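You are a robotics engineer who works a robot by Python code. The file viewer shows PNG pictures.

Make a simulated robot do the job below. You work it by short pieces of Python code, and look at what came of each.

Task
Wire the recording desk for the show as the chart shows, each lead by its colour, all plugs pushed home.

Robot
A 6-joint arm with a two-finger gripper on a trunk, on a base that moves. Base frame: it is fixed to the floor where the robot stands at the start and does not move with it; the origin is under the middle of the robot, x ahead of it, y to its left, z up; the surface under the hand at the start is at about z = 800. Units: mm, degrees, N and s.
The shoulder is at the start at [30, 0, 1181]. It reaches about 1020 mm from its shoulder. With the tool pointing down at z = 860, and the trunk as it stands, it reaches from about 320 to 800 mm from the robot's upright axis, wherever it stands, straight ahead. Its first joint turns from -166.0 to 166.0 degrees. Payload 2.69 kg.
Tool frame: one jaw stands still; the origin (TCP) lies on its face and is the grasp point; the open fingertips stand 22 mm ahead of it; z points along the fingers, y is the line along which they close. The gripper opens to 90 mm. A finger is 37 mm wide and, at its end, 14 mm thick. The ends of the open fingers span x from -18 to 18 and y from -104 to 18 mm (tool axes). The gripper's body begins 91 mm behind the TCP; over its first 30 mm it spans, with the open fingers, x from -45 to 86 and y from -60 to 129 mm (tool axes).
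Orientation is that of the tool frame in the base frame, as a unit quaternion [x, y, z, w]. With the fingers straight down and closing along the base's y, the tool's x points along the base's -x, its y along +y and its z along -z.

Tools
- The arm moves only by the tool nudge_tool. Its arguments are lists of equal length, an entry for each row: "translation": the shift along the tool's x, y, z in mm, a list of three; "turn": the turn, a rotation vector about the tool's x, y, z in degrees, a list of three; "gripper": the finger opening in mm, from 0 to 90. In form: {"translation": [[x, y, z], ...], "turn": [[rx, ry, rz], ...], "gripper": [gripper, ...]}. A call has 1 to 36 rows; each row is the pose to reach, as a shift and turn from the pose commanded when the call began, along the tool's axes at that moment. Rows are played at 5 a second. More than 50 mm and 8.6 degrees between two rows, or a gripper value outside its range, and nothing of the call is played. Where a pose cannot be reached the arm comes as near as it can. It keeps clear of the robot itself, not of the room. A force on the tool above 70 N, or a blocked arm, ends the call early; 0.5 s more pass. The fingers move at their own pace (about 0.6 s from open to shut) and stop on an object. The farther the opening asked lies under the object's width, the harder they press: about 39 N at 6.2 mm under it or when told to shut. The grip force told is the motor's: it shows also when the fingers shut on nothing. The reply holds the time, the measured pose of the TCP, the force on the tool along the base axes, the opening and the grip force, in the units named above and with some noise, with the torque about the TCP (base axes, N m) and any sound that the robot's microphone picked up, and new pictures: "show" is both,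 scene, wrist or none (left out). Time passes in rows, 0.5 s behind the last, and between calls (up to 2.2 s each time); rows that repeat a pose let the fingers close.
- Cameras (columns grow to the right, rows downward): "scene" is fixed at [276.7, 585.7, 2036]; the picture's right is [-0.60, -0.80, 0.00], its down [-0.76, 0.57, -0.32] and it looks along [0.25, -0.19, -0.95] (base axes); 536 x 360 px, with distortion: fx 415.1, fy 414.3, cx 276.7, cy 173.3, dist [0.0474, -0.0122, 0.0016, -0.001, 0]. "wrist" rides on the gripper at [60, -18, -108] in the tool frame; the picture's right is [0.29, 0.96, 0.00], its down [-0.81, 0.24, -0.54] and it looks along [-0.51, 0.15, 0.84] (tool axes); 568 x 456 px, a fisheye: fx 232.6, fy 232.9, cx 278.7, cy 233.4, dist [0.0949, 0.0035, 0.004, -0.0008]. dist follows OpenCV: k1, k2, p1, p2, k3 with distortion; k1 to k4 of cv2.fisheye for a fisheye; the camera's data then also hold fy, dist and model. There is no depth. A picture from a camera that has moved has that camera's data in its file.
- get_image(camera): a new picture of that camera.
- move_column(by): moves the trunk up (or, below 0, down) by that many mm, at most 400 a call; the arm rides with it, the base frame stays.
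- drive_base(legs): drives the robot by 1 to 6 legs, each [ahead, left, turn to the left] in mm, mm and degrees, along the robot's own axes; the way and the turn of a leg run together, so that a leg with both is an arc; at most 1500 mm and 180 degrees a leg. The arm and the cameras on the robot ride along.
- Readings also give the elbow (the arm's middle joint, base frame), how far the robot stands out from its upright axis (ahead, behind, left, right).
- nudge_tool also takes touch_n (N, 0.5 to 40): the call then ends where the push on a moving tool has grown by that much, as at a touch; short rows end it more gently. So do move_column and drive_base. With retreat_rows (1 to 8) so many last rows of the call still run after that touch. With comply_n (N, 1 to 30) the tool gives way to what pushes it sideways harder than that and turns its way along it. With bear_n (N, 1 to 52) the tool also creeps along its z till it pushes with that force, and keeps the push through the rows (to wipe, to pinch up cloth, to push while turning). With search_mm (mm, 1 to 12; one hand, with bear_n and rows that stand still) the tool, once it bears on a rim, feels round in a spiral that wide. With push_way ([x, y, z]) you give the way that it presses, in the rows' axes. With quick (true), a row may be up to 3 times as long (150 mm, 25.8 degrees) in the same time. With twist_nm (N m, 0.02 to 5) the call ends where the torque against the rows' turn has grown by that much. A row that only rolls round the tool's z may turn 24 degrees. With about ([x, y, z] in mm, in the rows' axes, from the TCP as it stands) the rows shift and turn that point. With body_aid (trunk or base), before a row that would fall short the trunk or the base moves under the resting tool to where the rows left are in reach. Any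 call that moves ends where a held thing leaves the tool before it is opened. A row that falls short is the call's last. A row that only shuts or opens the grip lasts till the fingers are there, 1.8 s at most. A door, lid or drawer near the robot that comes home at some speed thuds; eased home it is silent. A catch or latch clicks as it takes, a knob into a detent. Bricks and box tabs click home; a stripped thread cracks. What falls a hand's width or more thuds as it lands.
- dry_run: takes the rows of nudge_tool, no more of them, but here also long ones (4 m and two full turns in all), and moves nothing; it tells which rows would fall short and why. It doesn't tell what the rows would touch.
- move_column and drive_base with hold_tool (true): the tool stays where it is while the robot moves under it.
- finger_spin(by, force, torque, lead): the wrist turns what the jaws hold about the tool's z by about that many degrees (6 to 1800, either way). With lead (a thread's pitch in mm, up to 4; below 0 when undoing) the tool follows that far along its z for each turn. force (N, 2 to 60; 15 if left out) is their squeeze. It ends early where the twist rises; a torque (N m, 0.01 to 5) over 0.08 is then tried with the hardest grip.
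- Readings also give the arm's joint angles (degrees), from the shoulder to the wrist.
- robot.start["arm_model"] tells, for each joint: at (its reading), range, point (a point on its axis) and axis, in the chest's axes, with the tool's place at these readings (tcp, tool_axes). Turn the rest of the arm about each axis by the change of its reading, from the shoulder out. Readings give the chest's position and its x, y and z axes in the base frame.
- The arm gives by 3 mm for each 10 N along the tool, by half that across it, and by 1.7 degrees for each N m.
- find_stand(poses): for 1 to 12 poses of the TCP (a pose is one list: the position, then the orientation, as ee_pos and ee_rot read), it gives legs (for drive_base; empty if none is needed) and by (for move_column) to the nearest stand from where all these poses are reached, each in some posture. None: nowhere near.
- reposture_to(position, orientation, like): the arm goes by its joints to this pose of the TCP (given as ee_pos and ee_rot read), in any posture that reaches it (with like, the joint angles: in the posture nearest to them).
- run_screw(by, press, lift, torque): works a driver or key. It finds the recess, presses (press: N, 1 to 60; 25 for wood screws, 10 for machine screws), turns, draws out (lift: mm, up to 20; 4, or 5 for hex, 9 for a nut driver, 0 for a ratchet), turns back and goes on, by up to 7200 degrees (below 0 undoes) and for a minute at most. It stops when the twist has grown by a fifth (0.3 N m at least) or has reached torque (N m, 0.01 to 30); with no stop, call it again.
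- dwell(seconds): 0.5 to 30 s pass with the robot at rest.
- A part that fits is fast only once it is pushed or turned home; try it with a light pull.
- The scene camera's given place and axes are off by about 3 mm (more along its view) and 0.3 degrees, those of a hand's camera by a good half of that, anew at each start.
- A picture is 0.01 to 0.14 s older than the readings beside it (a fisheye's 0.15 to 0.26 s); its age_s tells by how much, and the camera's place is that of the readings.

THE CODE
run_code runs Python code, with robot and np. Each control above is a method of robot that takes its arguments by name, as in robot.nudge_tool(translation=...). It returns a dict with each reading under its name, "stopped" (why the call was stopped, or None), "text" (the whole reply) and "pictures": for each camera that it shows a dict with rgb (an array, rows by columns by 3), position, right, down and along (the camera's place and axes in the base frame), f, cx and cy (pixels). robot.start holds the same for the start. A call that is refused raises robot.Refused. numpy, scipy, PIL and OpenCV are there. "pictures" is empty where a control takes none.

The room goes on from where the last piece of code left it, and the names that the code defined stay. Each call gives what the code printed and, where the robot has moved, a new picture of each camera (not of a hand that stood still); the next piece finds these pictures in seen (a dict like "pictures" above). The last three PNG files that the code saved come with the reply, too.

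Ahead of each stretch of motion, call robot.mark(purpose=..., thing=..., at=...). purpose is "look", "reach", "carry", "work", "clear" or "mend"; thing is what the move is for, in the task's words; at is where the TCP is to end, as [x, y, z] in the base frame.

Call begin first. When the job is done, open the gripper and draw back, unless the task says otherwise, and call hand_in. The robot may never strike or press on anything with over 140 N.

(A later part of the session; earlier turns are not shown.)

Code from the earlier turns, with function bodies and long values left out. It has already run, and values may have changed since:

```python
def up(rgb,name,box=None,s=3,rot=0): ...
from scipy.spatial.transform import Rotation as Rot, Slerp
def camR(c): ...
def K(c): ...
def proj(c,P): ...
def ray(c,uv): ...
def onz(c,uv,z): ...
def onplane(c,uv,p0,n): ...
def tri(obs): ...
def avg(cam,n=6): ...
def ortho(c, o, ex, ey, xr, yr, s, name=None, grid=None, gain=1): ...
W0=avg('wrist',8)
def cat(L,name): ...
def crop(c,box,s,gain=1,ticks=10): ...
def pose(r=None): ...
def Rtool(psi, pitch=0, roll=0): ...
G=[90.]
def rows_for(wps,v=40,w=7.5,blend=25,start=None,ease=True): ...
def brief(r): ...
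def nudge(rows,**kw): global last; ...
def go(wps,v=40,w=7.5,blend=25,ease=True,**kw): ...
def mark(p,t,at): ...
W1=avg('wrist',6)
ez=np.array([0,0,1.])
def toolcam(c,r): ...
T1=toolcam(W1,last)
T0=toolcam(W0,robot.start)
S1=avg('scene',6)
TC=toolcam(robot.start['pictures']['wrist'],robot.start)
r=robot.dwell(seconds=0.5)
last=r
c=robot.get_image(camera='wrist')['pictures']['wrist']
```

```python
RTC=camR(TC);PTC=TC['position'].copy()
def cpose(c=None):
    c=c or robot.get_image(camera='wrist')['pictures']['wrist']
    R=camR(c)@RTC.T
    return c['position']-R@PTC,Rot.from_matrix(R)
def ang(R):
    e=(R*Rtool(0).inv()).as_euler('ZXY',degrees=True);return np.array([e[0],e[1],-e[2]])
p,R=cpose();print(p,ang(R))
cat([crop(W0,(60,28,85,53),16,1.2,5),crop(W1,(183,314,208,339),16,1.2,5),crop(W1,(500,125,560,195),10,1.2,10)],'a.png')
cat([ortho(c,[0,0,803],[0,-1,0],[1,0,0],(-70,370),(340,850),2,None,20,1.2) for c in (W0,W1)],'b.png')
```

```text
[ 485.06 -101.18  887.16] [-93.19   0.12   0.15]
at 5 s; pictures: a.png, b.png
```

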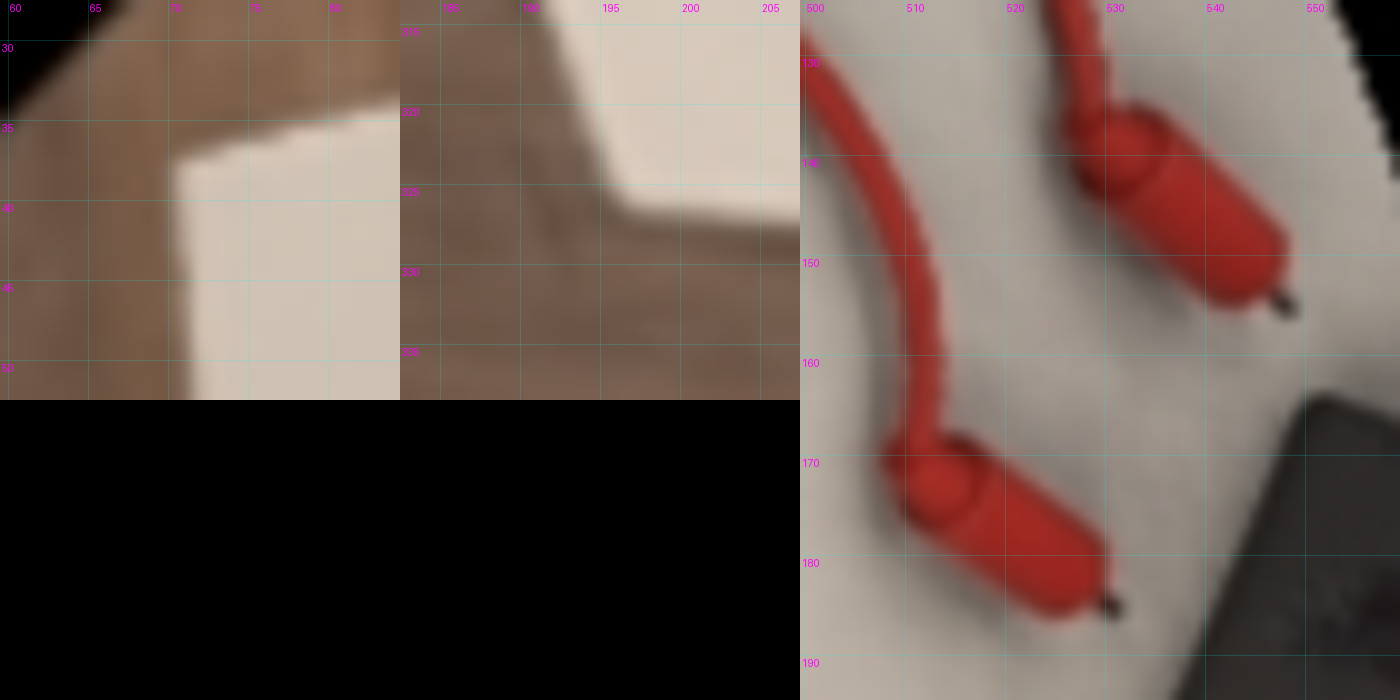

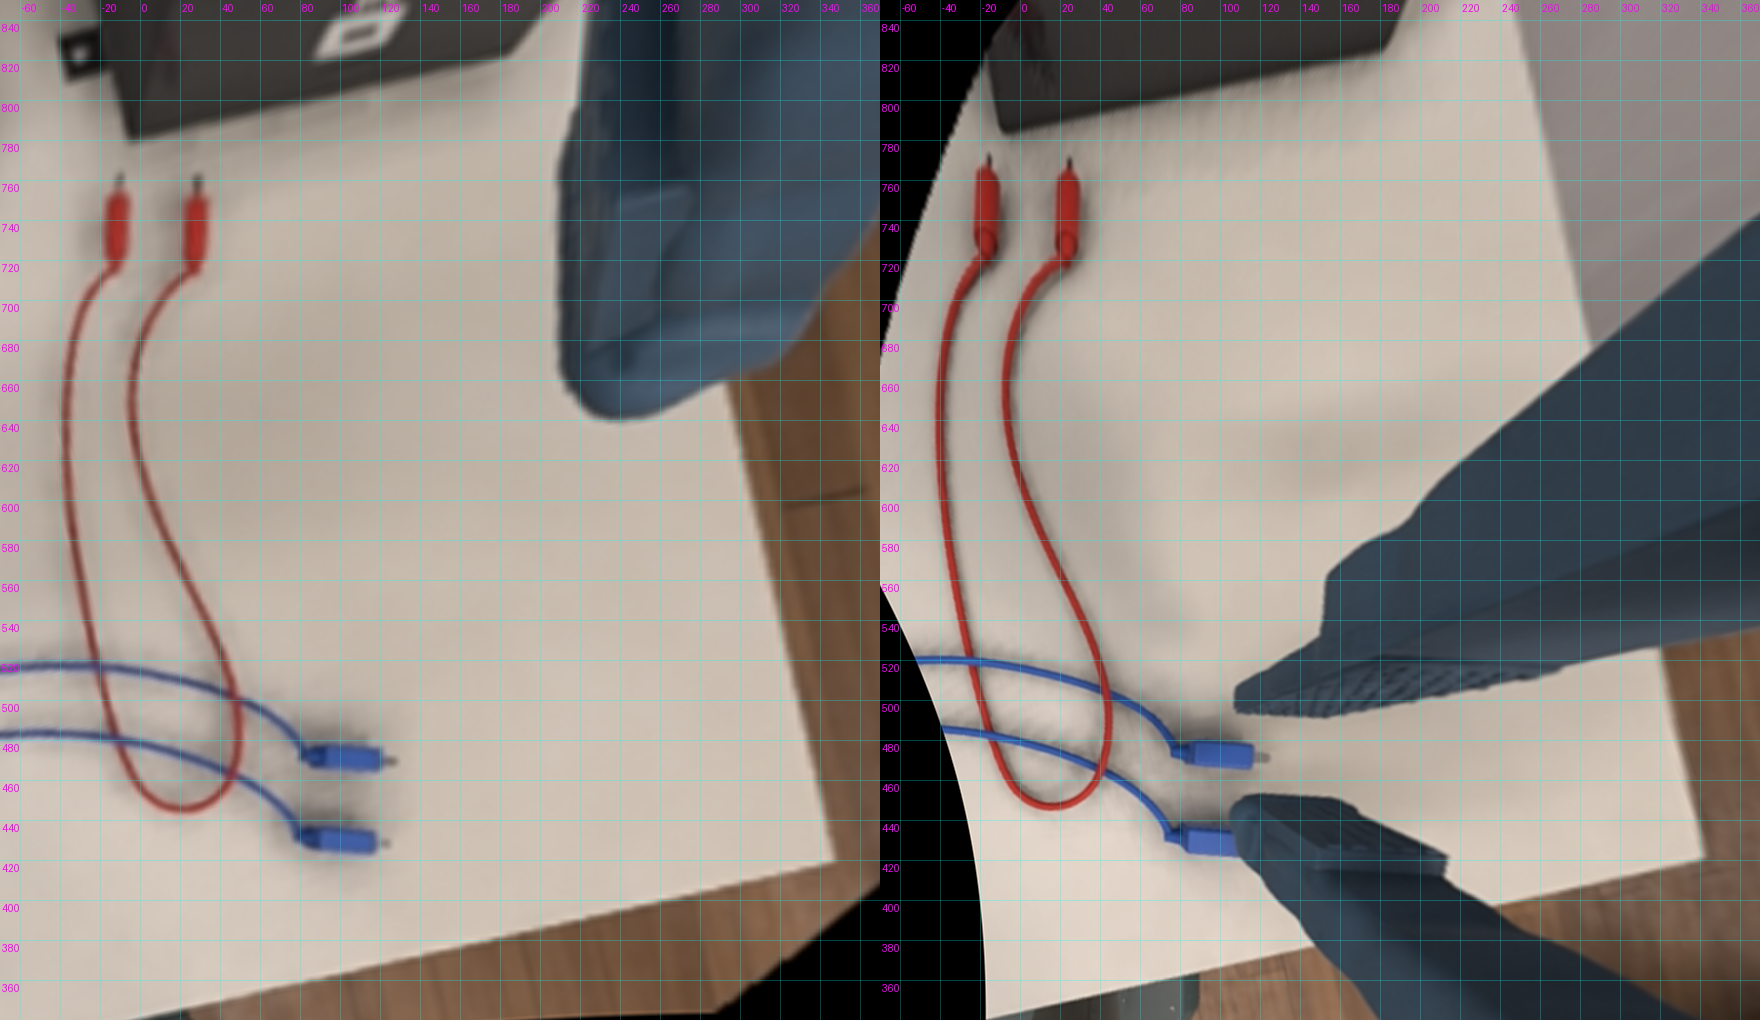

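```python
def go(wps,v=40,w=7.5,blend=25,ease=True,**kw):
    r=nudge(rows_for(wps,v,w,blend,start=cpose(),ease=ease),**kw)
    p,R=cpose();print('   cam-pose',p,ang(R));return r
ZD=803
tgt=[497.5,-91,834]
mark('reach','blue lead plug',tgt)
go([([497.5,-91,855],Rtool(-93.2),35),(tgt,None,35)],v=18,blend=8)
W2=avg('wrist',4)
crop(W2,(170,100,350,280),7,1.4,20).save('a.png')
```

```text
t 6.0 pos [495.2 -91.8 831.9] psi/roll/pitch [-92.92  -0.25  -0.07] F [0.3, -0.4, 0.4] T [0.01, 0.01, -0.01] open 35.2 gf 0.1 stop None
   > joints allow a turn about the tool's z of: [90.0, -250.0]
   cam-pose [495.69 -90.19 832.93] [-93.12  -0.02   0.06]
at 6 s; pictures: scene, wrist, a.png
```

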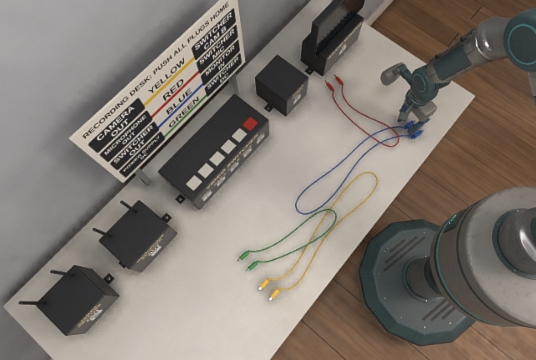

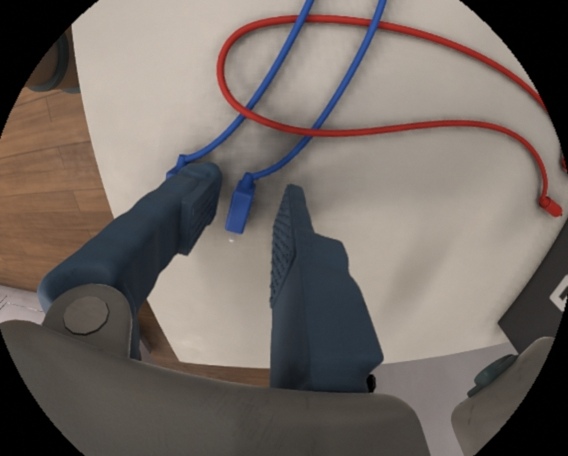

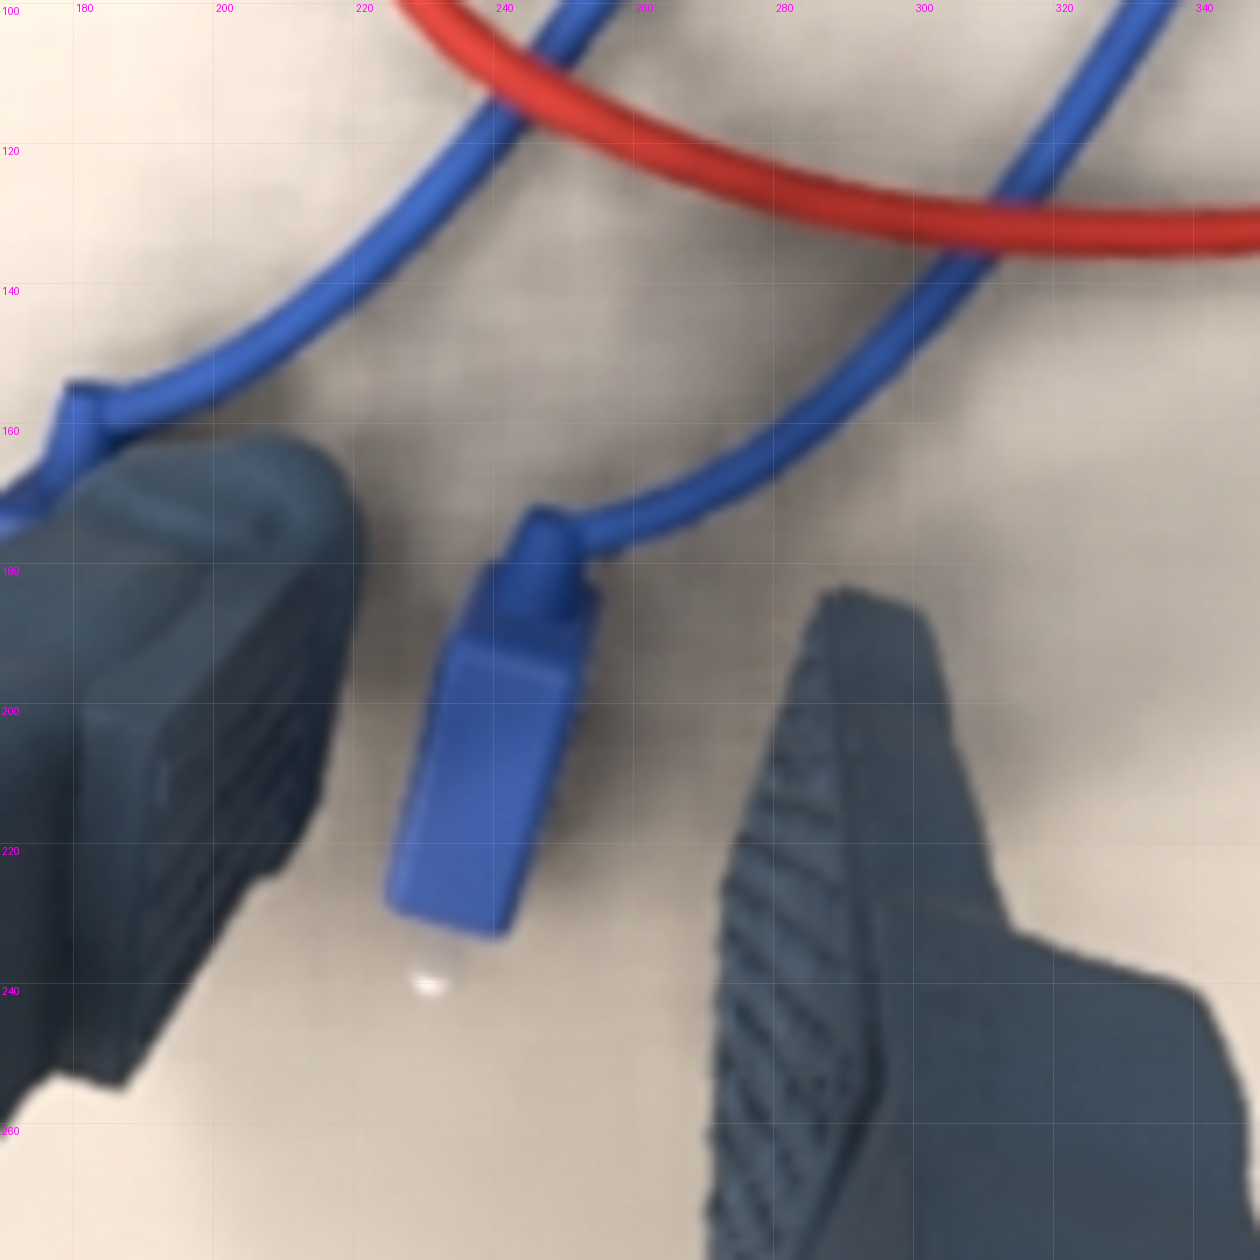

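```python
cat([ortho(c,[0,0,z],[0,-1,0],[1,0,0],(60,125),(440,510),7,None,10,1.5) for c,z in((W1,823),(W2,823),(W2,814),(W2,803))],'a.png')
print(tri([(W1,(263.3,154.3)),(W2,(233.6,191))]),tri([(W1,(253.3,184.8)),(W2,(224.6,229.4))]),tri([(W1,(267,189.5)),(W2,(242,234))]))
print(tri([(W1,(312.3,29.5)),(W2,(302,19))]),tri([(W1,(321,111.7)),(W2,(311.3,132))]))
```

```text
(array([467.94, -82.59, 820.65]), [0.63, 0.85]) (array([ 465.73, -108.51,  820.83]), [0.04, 0.05]) (array([ 476.99, -110.59,  818.93]), [0.41, 0.53])
(array([482.05,  18.63, 788.52]), [0.0, 0.01]) (array([501.83, -42.23, 813.46]), [0.72, 1.0])
at 6 s; pictures: a.png
```

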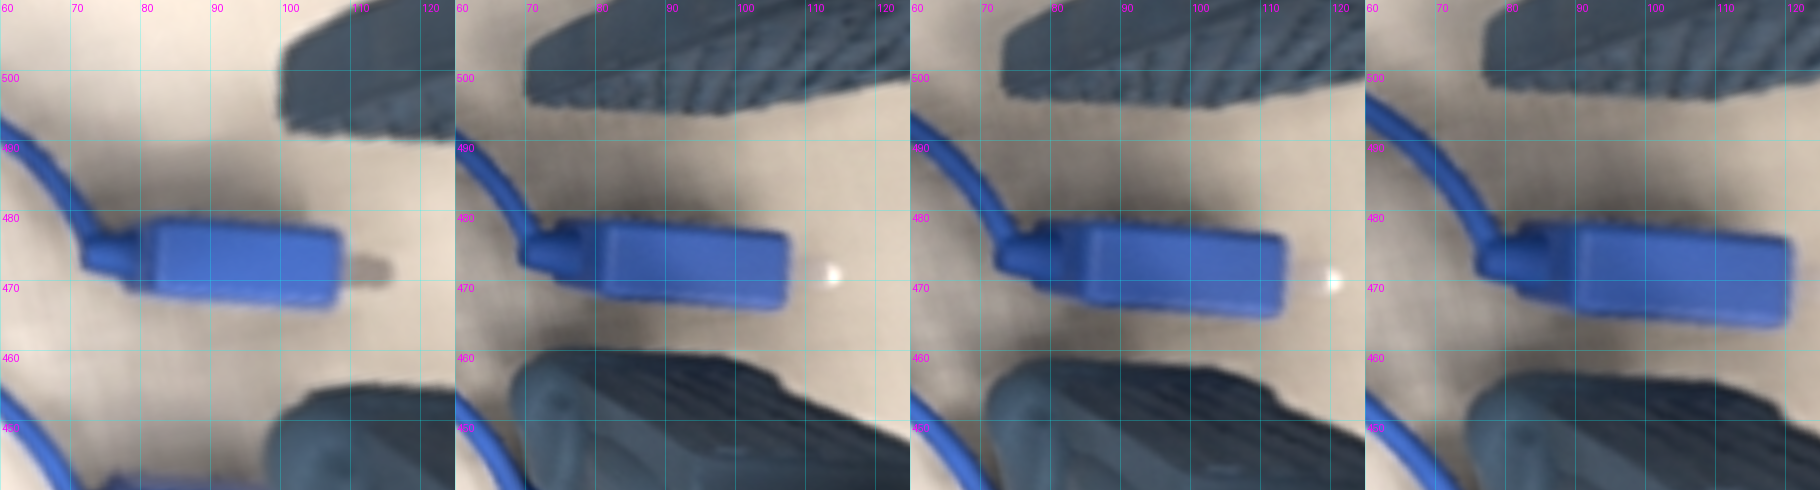

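```python
p,R=cpose();yt=R.as_matrix()[:,1]
wp=[(p+yt*9+ez*0.5,None,35),(p+yt*15+ez*4.5,None,35),(p+yt*24+ez*7.5,None,35)]
mark('work','blue lead plug (lay it flat)',wp[-1][0])
go(wp,v=5,blend=1,ease=False)
W3=avg('wrist',4)
cat([crop(W3,(170,100,350,280),5,1.4,20),ortho(W3,[0,0,812],[0,-1,0],[1,0,0],(50,135),(440,530),9,None,10,1.5)],'a.png')
```

```text
t 7.4 pos [519.6 -92.6 838.9] psi/roll/pitch [-92.92  -0.25  -0.07] F [0.0, -0.2, 0.2] T [-0.01, 0.03, 0.03] open 35.2 gf 0.1 stop None
   > joints allow a turn about the tool's z of: [90.0, -250.0]
   cam-pose [520.21 -91.09 839.73] [-93.17  -0.14   0.01]
at 8 s; pictures: scene, wrist, a.png
```

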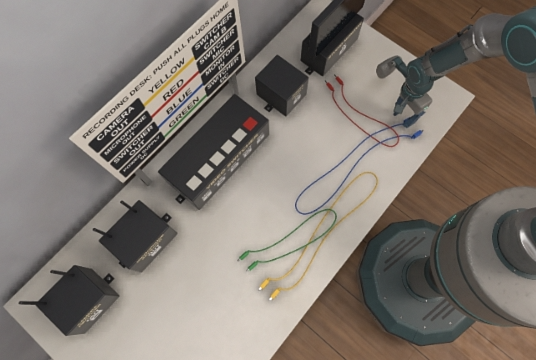

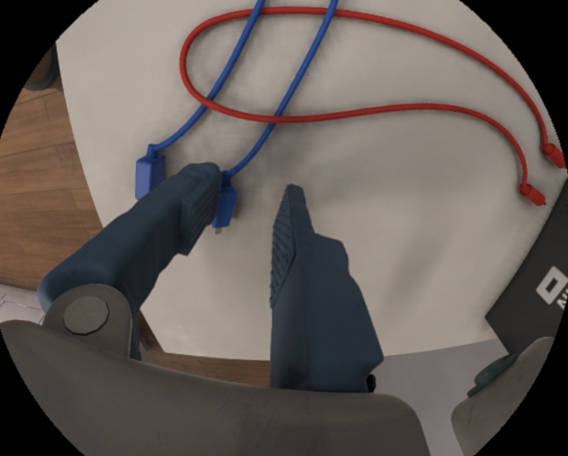

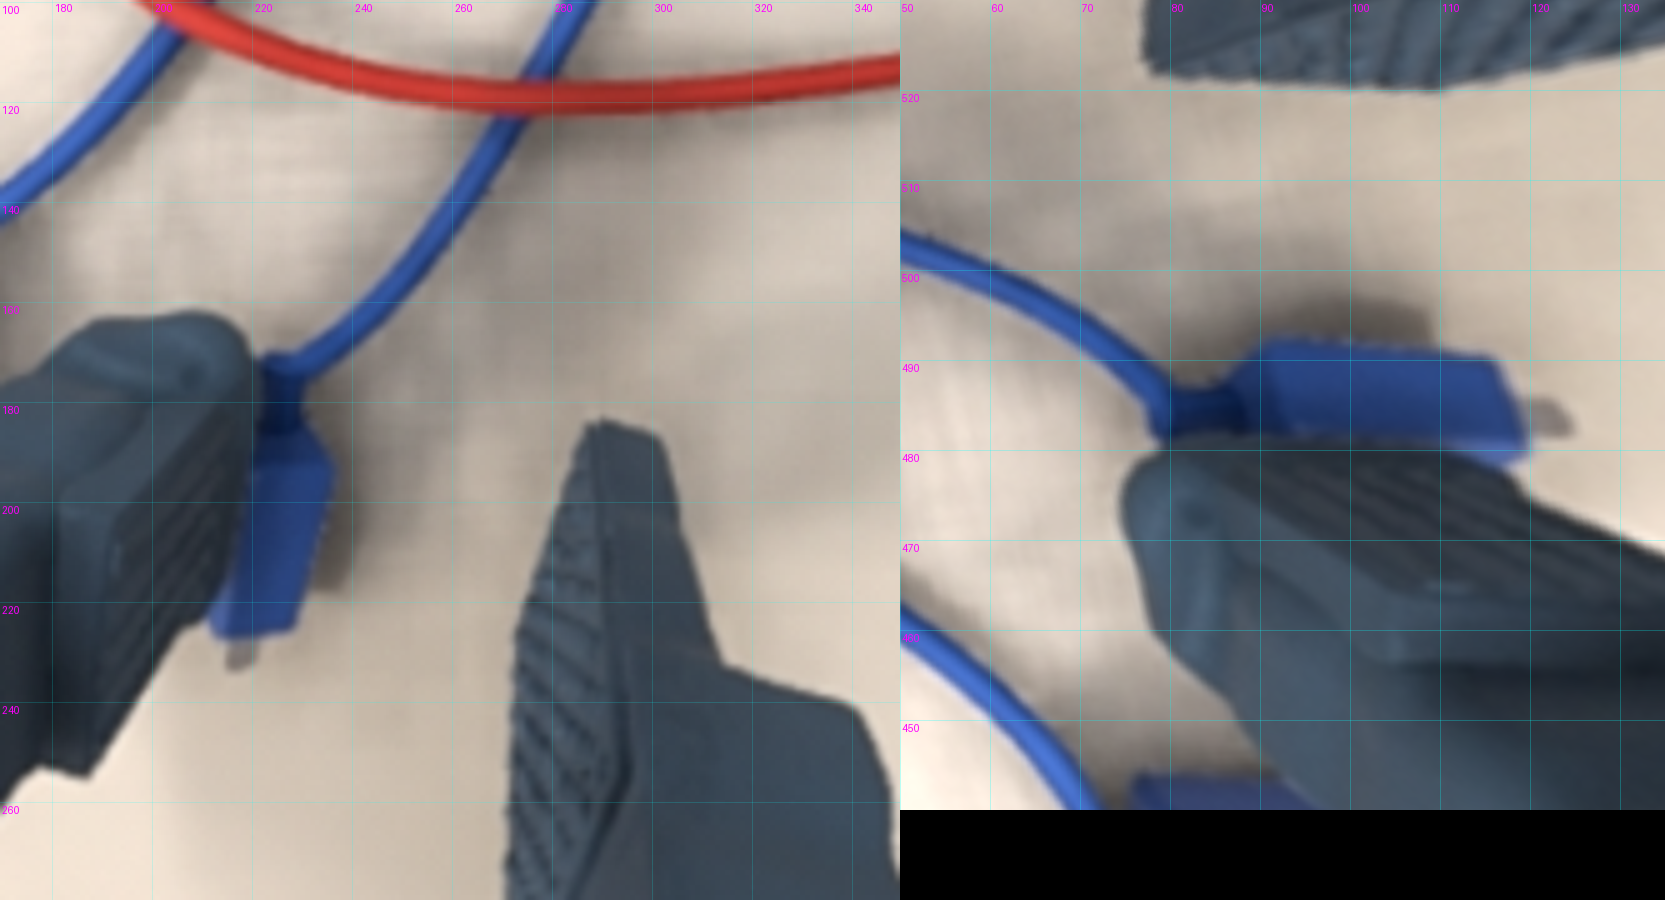

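```python
p,R=cpose();yt=R.as_matrix()[:,1]
wp=[(p+yt*8-ez*2,None,35)]
mark('work','blue lead plug (lay it flat)',wp[-1][0])
go(wp,v=4,blend=1,ease=False)
W4=avg('wrist',4)
cat([crop(W4,(140,100,320,280),5,1.4,20),ortho(W4,[0,0,812],[0,-1,0],[1,0,0],(50,135),(440,530),9,None,10,1.5)],'a.png')
```

```text
t 8.7 pos [528.7 -91.2 838.3] psi/roll/pitch [-92.92  -0.25  -0.07] F [-0.3, 0.1, -0.3] T [-0.02, 0.06, 0.01] open 35.2 gf 0.1 stop None
   > joints allow a turn about the tool's z of: [90.0, -250.0]
   cam-pose [527.46 -91.09 839.39] [-93.22  -0.13   0.06]
at 9 s; pictures: scene, wrist, a.png
```

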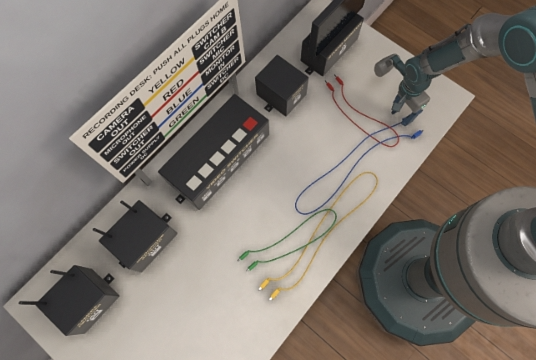

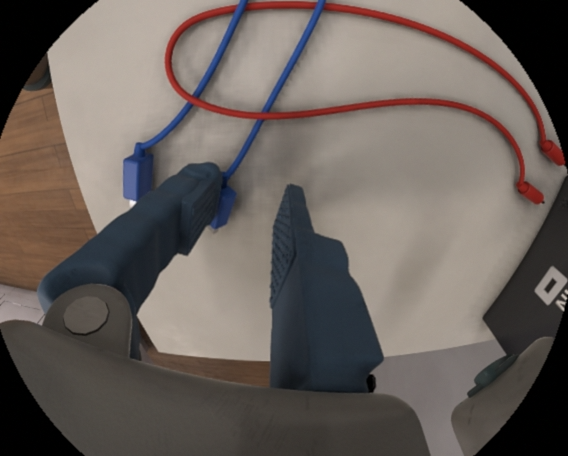

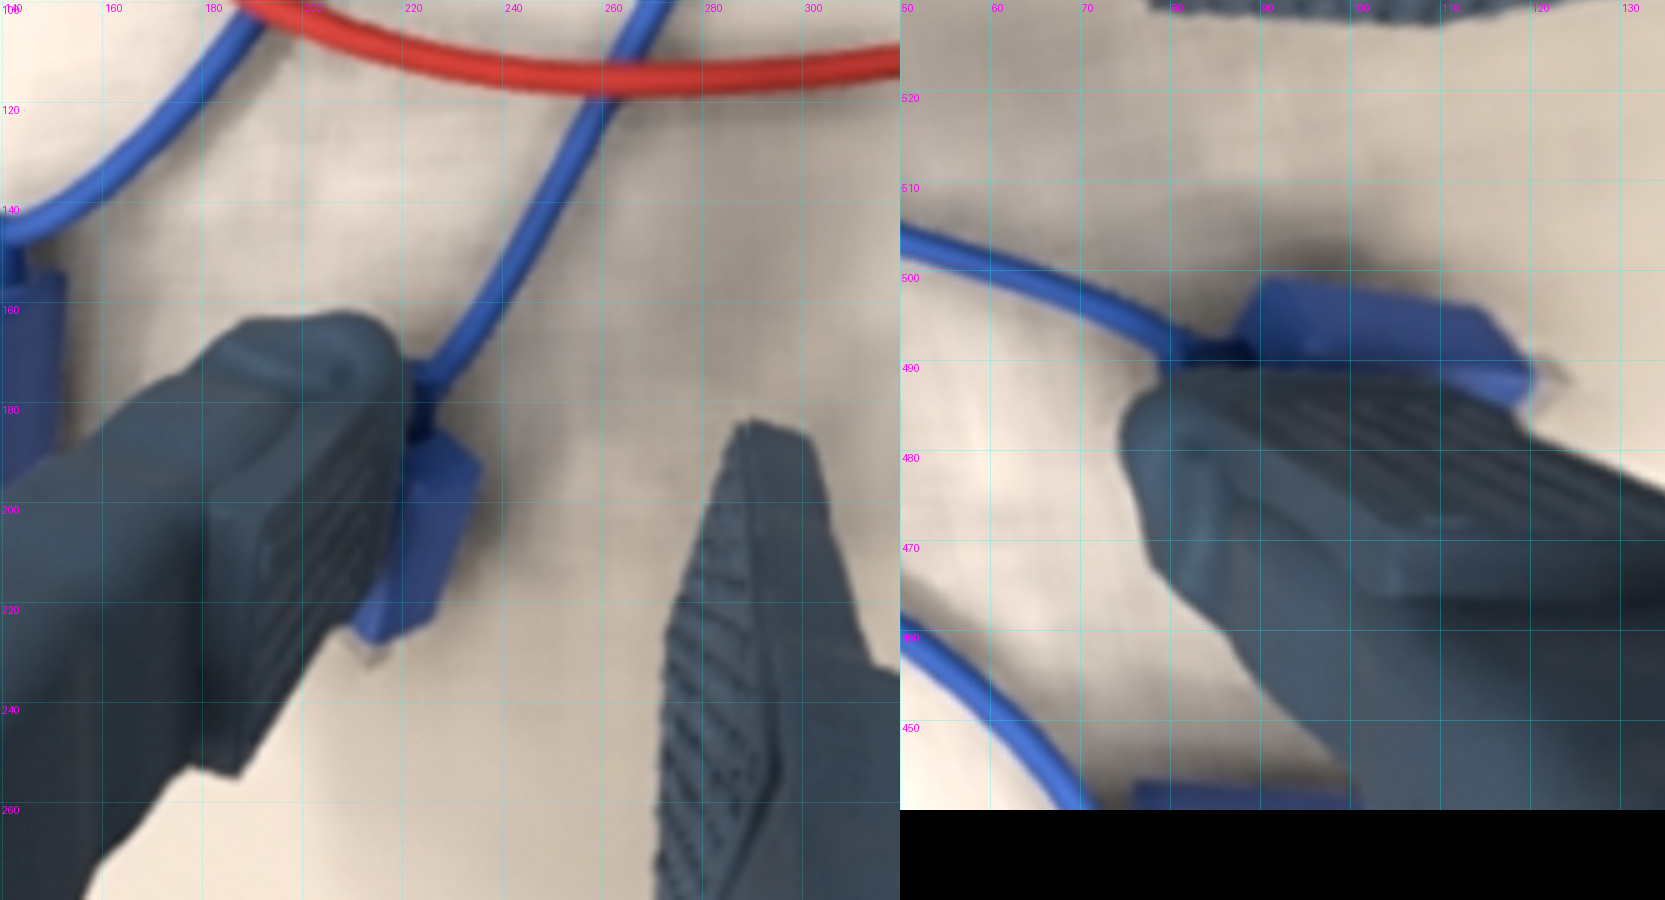

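```python
ZD=801
tgt=[491,-91.5,836]
mark('mend','blue lead plug (lay it flat)',tgt)
go([([500,-91.5,837],None,30),(tgt,None,28)],v=9,blend=3,ease=False)
W5=avg('wrist',4)
cat([crop(W5,(160,100,340,280),5,1.4,20),ortho(W5,[0,0,819],[0,-1,0],[1,0,0],(50,135),(415,515),9,None,10,1.5)],'a.png')
```

```text
t 10.1 pos [491.3 -93.4 835.5] psi/roll/pitch [-93.   0.  -0.] F [0.0, -0.5, 0.4] T [0.0, 0.04, 0.02] open 27.8 gf 0.3 stop None
   > joints allow a turn about the tool's z of: [90.0, -250.0]
   cam-pose [491.41 -92.32 835.38] [-93.13   0.11   0.07]
at 10 s; pictures: scene, wrist, a.png
```

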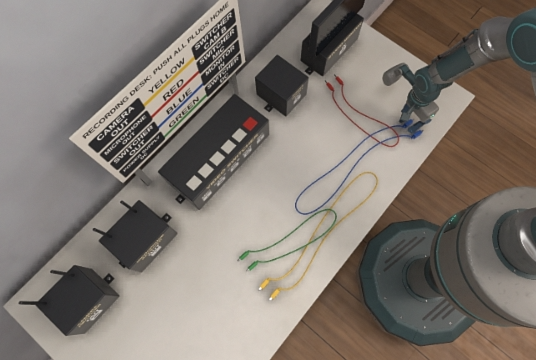

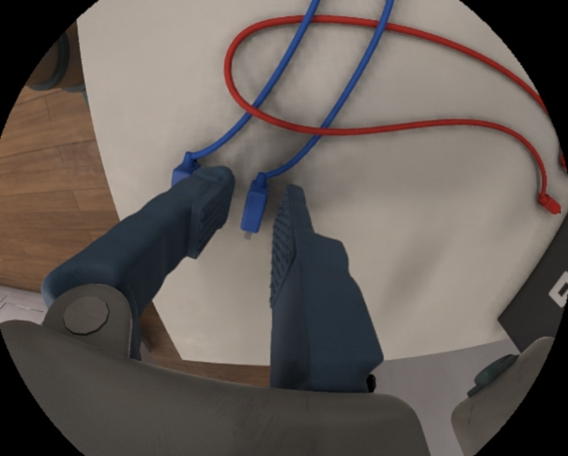

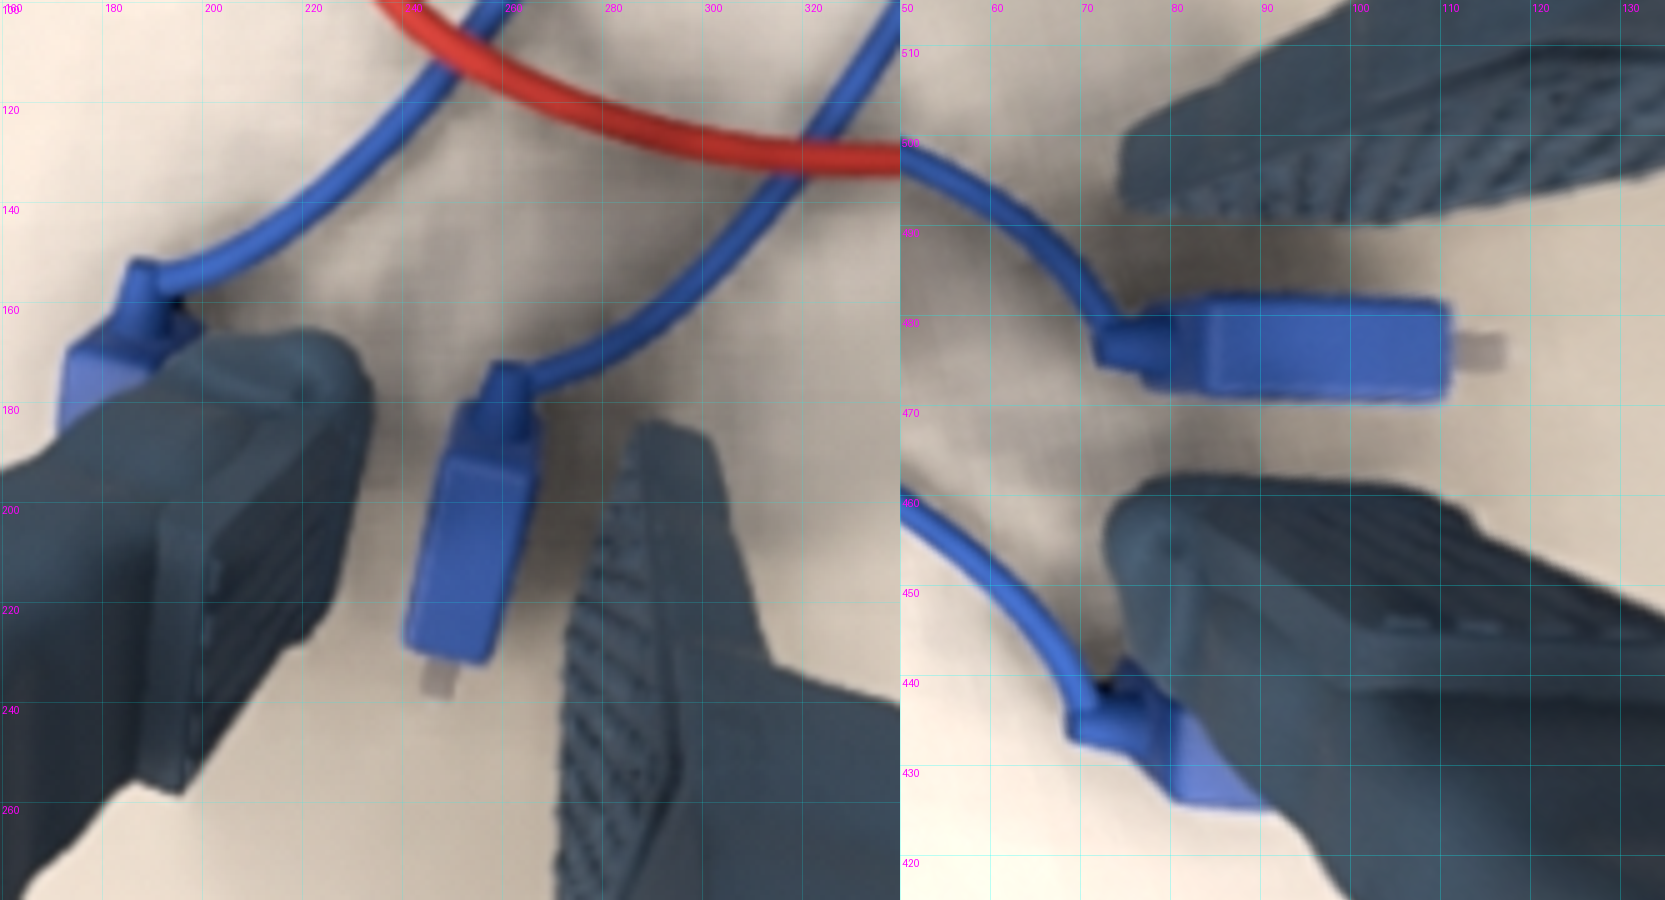

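```python
p,R=cpose();yt=R.as_matrix()[:,1]
wp=[(p-yt*9.5+ez*0.3,None,28),(p-yt*15+ez*4,None,28),(p-yt*22+ez*5,None,28),(p-yt*29+ez*4,None,28),(p-yt*34+ez*1.5,None,28)]
mark('work','blue lead plug (lay it flat)',wp[-1][0])
go(wp,v=5,blend=1,ease=False)
W6=avg('wrist',4)
cat([crop(W6,(160,100,340,280),5,1.4,20),ortho(W6,[0,0,812],[0,-1,0],[1,0,0],(50,135),(395,495),9,None,10,1.5)],'a.png')
```

```text
t 12.0 pos [457.7 -91.1 837.4] psi/roll/pitch [-93.    -0.16   0.  ] F [-0.7, 1.0, 3.2] T [-0.02, 0.12, -0.01] open 27.8 gf 0.1 stop None
   > joints allow a turn about the tool's z of: [90.0, -250.0]
   cam-pose [457.8  -90.63 837.98] [-93.21  -0.06   0.13]
at 12 s; pictures: scene, wrist, a.png
```

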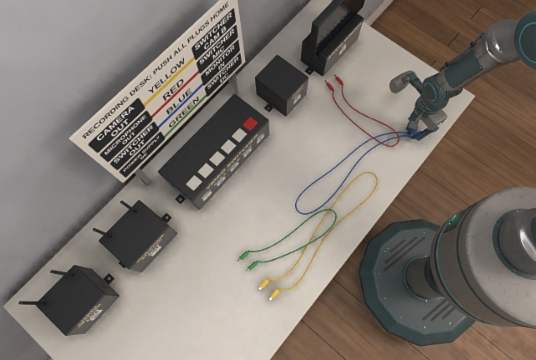

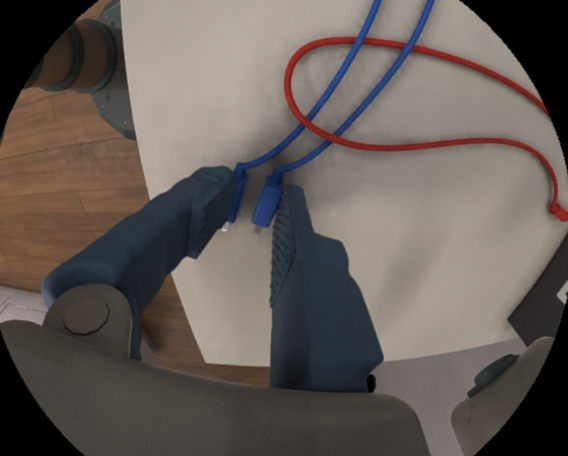

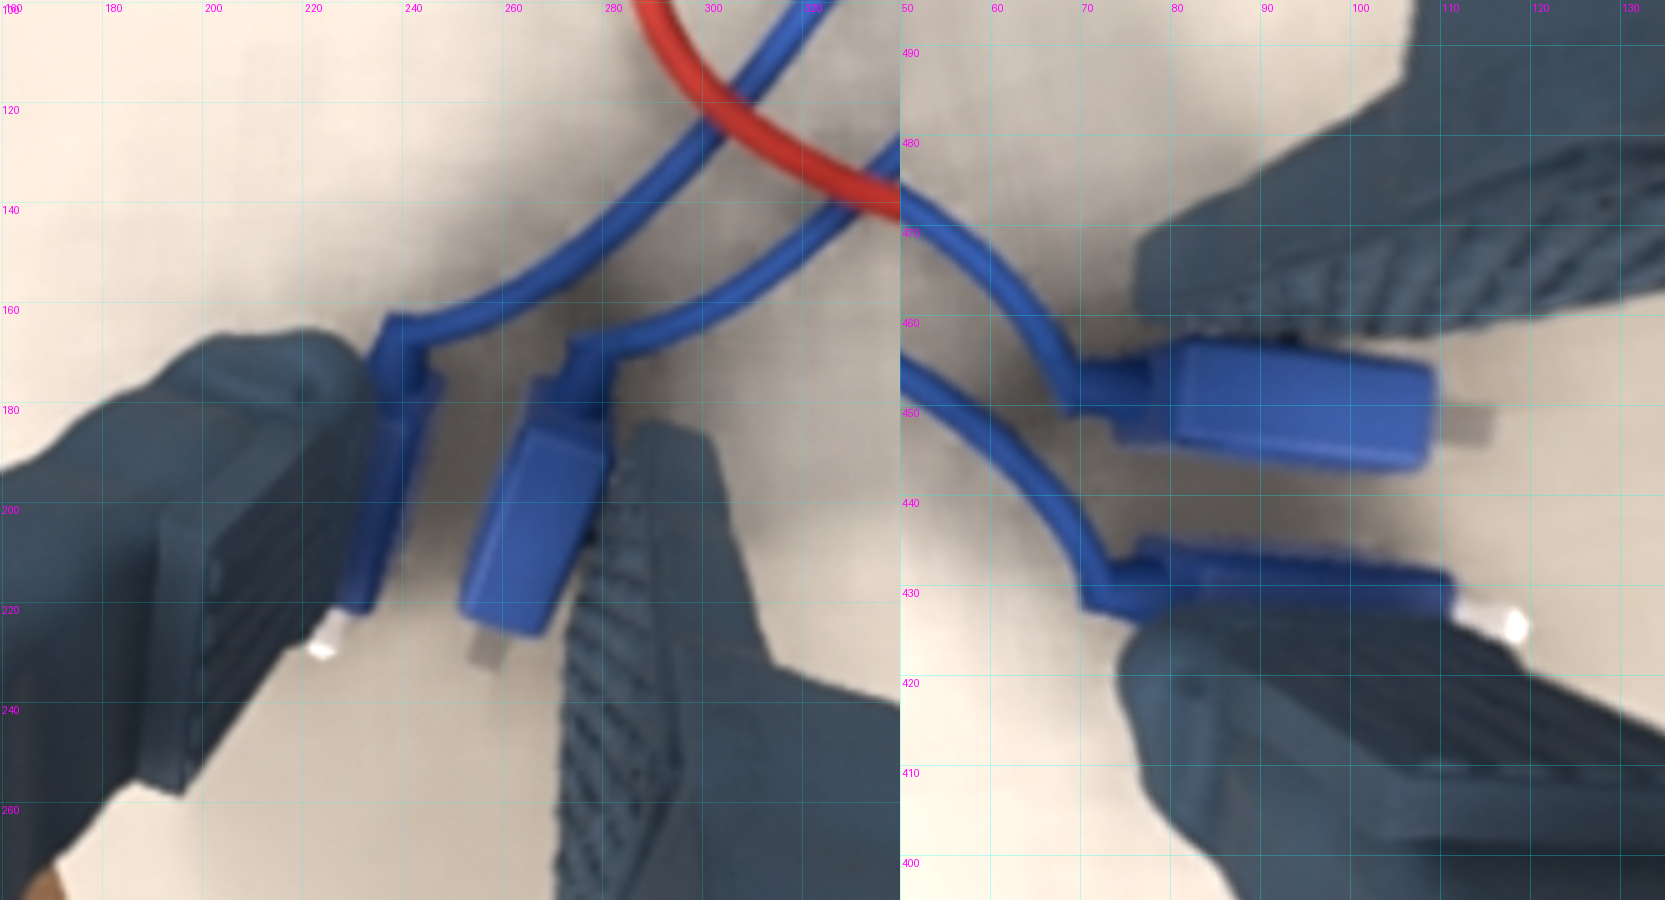

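```python
wp=[([459,-91,841.5],None,28),([461,-92,840],None,17),([461.5,-92,839],None,17),([465,-93,834],None,17),([475,-93.5,828],None,17),([478,-93.5,826],None,17)]
def rows_exact(wps,start=None):
    p0,R0=start or cpose();tr=[];tu=[];gr=[];R=R0;g=G[0]
    for a in wps:
        if a[1] is not None:R=a[1]
        if a[2] is not None:g=a[2]
        tr.append([float(x) for x in R0.inv().apply(np.array(a[0],float)-p0)]);tu.append([float(x) for x in (R0.inv()*R).as_rotvec(degrees=True)]);gr.append(float(g))
    return dict(translation=tr,turn=tu,gripper=gr)
def steps(wps,**kw):
    r=nudge(rows_exact(wps),**kw);p,R=cpose();print('   cam-pose',p,ang(R));return r
mark('mend','blue lead plug',wp[-1][0])
steps(wp,touch_n=10)
W7=avg('wrist',4)
cat([crop(W7,(160,100,340,280),5,1.4,20),ortho(W7,[0,0,819],[0,-1,0],[1,0,0],(50,135),(405,505),9,None,10,1.5)],'a.png')
```

```text
t 13.9 pos [468.  -93.8 833.6] psi/roll/pitch [-93.    -0.49   0.01] F [1.2, 1.2, 6.3] T [0.0, 0.14, 0.0] open 16.1 gf 0.1 stop stopped in row 5: the force on the tool changed by as much as was asked; the commanded pose now lies on the row's line, as far along as the tool got
   > joints allow a turn about the tool's z of: [90.0, -250.0]
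   > stopped in row 5: the force on the tool changed by as much as was asked; the commanded pose now lies on the row's line, as far along as the tool got
   cam-pose [468.84 -93.85 834.71] [-93.22  -0.35   0.05]
at 14 s; pictures: scene, wrist, a.png
```

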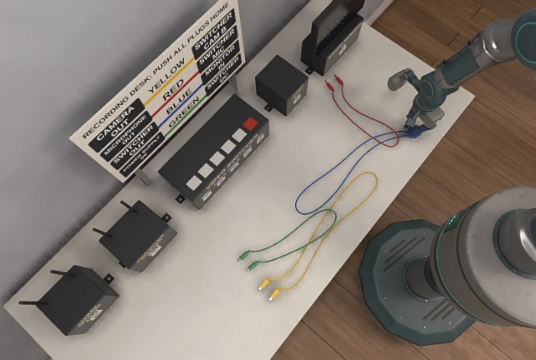

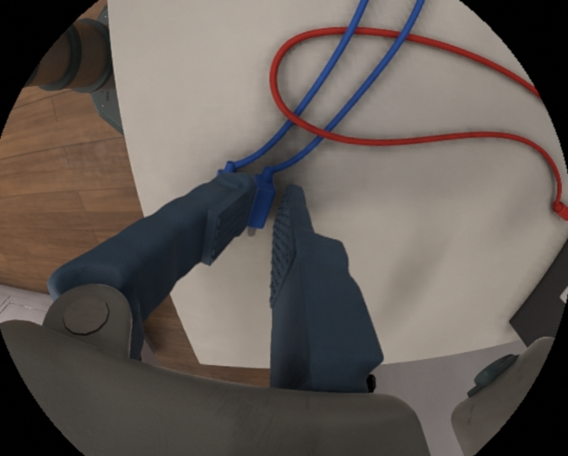

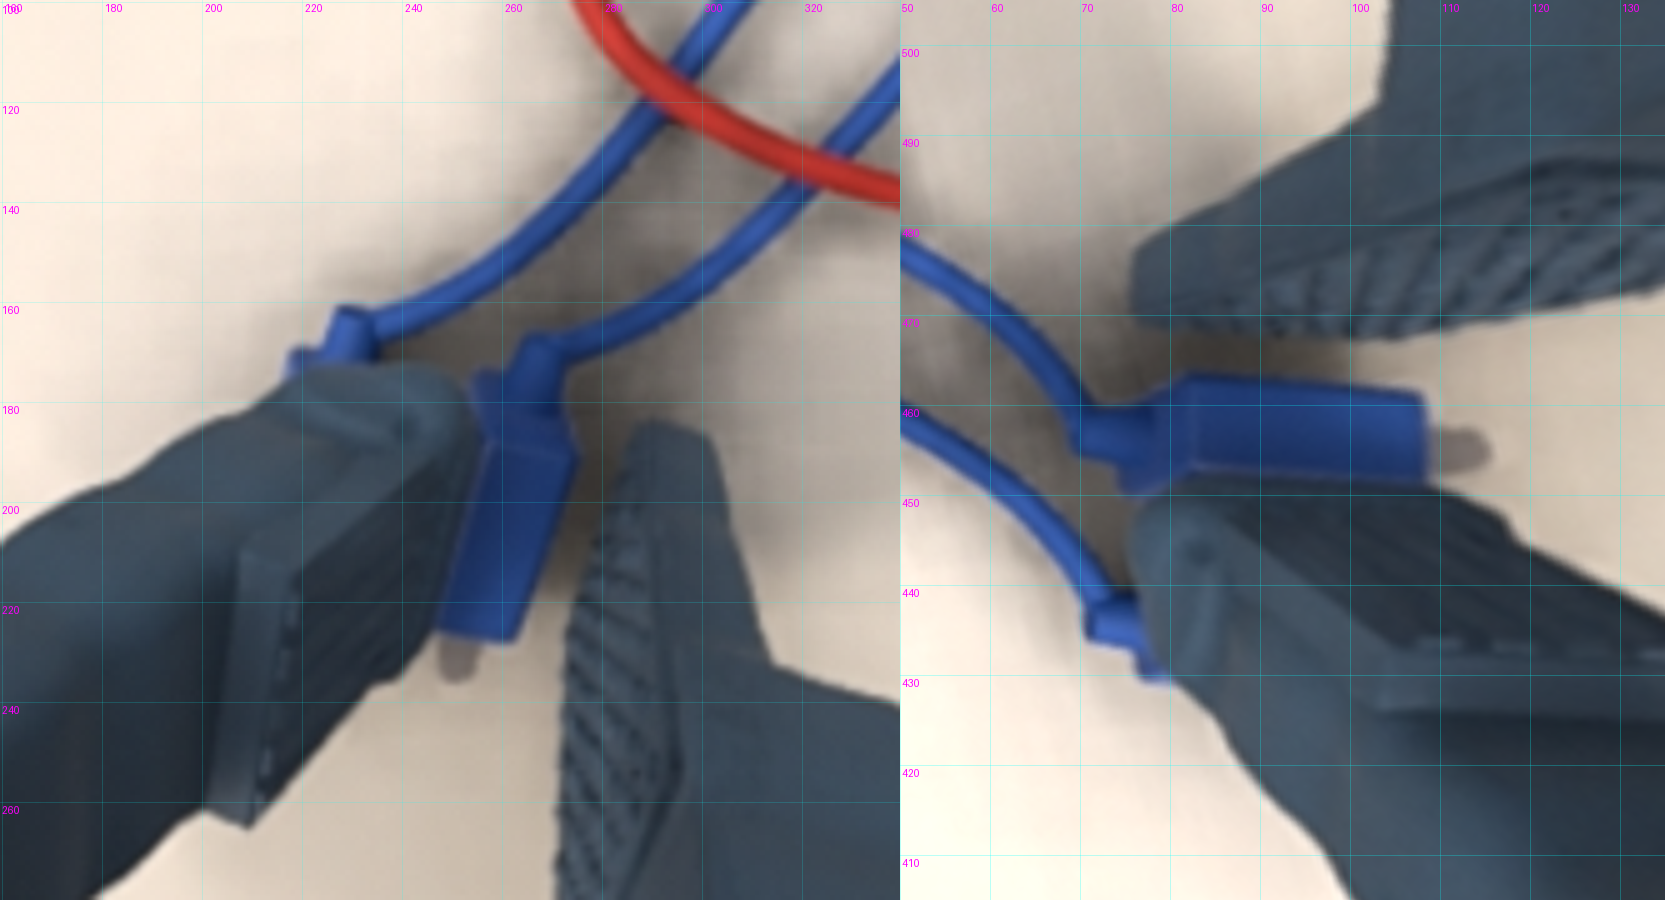

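```python
wp=[([471,-93.5,837],None,17),([477,-93,837],None,17),([483,-92.5,835],None,17),([487,-92,831],None,19),([488,-92,828],None,20)]
mark('mend','blue lead plug',wp[-1][0])
steps(wp,touch_n=10)
W8=avg('wrist',4)
cat([crop(W8,(160,100,340,280),5,1.4,20),ortho(W8,[0,0,819],[0,-1,0],[1,0,0],(50,135),(405,505),9,None,10,1.5)],'a.png')
```

```text
t 15.4 pos [486.1 -92.5 823.2] psi/roll/pitch [-93.08  -0.16   0.17] F [-0.2, 0.1, 0.9] T [0.01, 0.0, 0.01] open 19.6 gf 0.0 stop None
   > joints allow a turn about the tool's z of: [90.0, -250.0]
   cam-pose [486.17 -92.   825.36] [-93.2   -0.02   0.38]
at 15 s; pictures: scene, wrist, a.png
```

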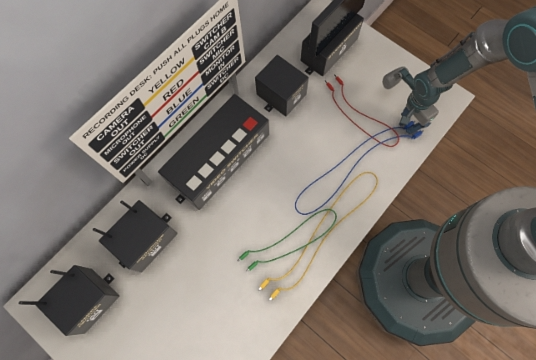

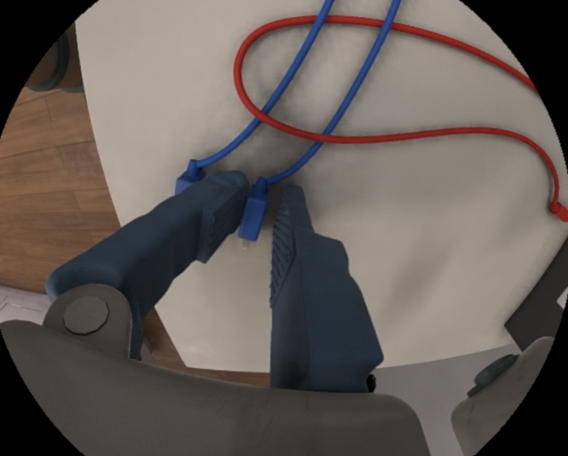

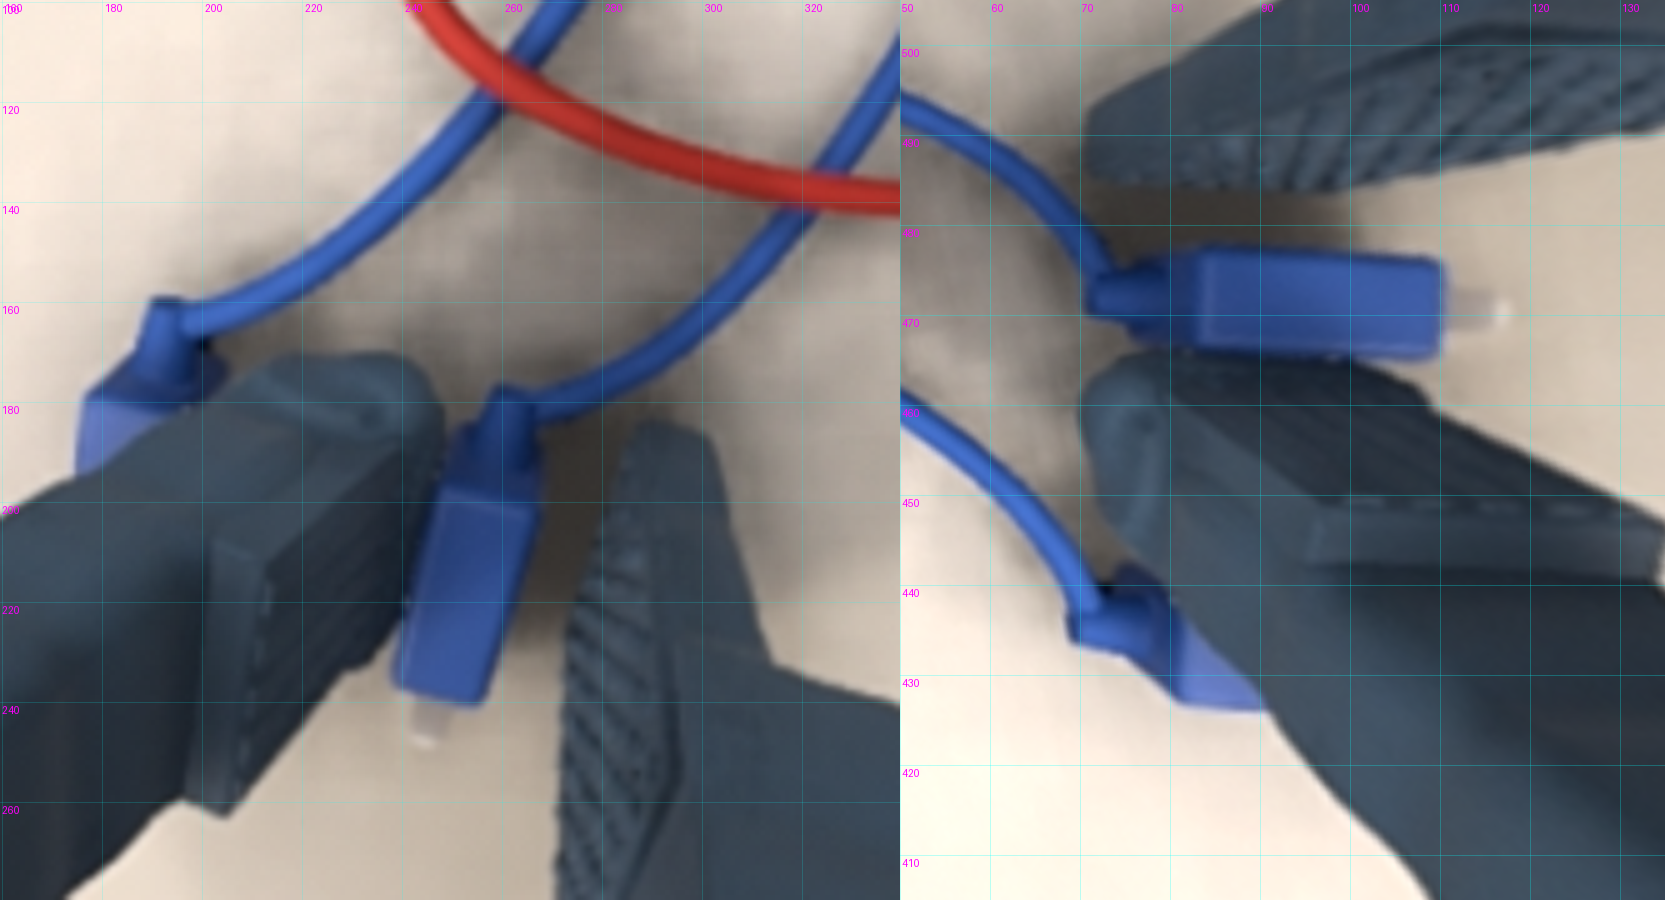

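```python
from scipy.optimize import least_squares
def sym(a,b,xc=0):
    f=lambda q:np.r_[proj(TC,[xc+q[0],q[1],q[2]])-a,proj(TC,[xc-q[0],q[1],q[2]])-b]
    s=least_squares(f,[15,0,10]);return s.x,s.fun
print('fixed tip',sym((286.5,184.3),(272.7,225.5)))
print('fixed pad root',sym((296,257),(270,309)))
print('mov root 24.9',sym((205.5,207),(199,259.5)))
cat([crop(W,(165,155,305,270),6,2.4,10) for W in (W2,W7)],'a.png')
def tc(c):
    d=dict(TC);d['rgb']=c['rgb'];return d
cat([ortho(tc(W),[x,0,0],[0,1,0],[0,0,-1],(-60,15),(-30,40),8,None,5,2.4) for W,x in((W2,14),(W7,14),(W7,-14))],'b.png')
```

```text
fixed tip (array([14.8 ,  0.02, 22.89]), array([ 0.06,  0.02, -0.06, -0.02]))
fixed pad root (array([ 14.65,   1.11, -45.59]), array([-1.15, -0.5 ,  1.39,  0.62]))
mov root 24.9 (array([ 13.88, -34.64, -26.73]), array([ 0.35,  0.05, -0.4 , -0.05]))
at 15 s; pictures: a.png, b.png
```

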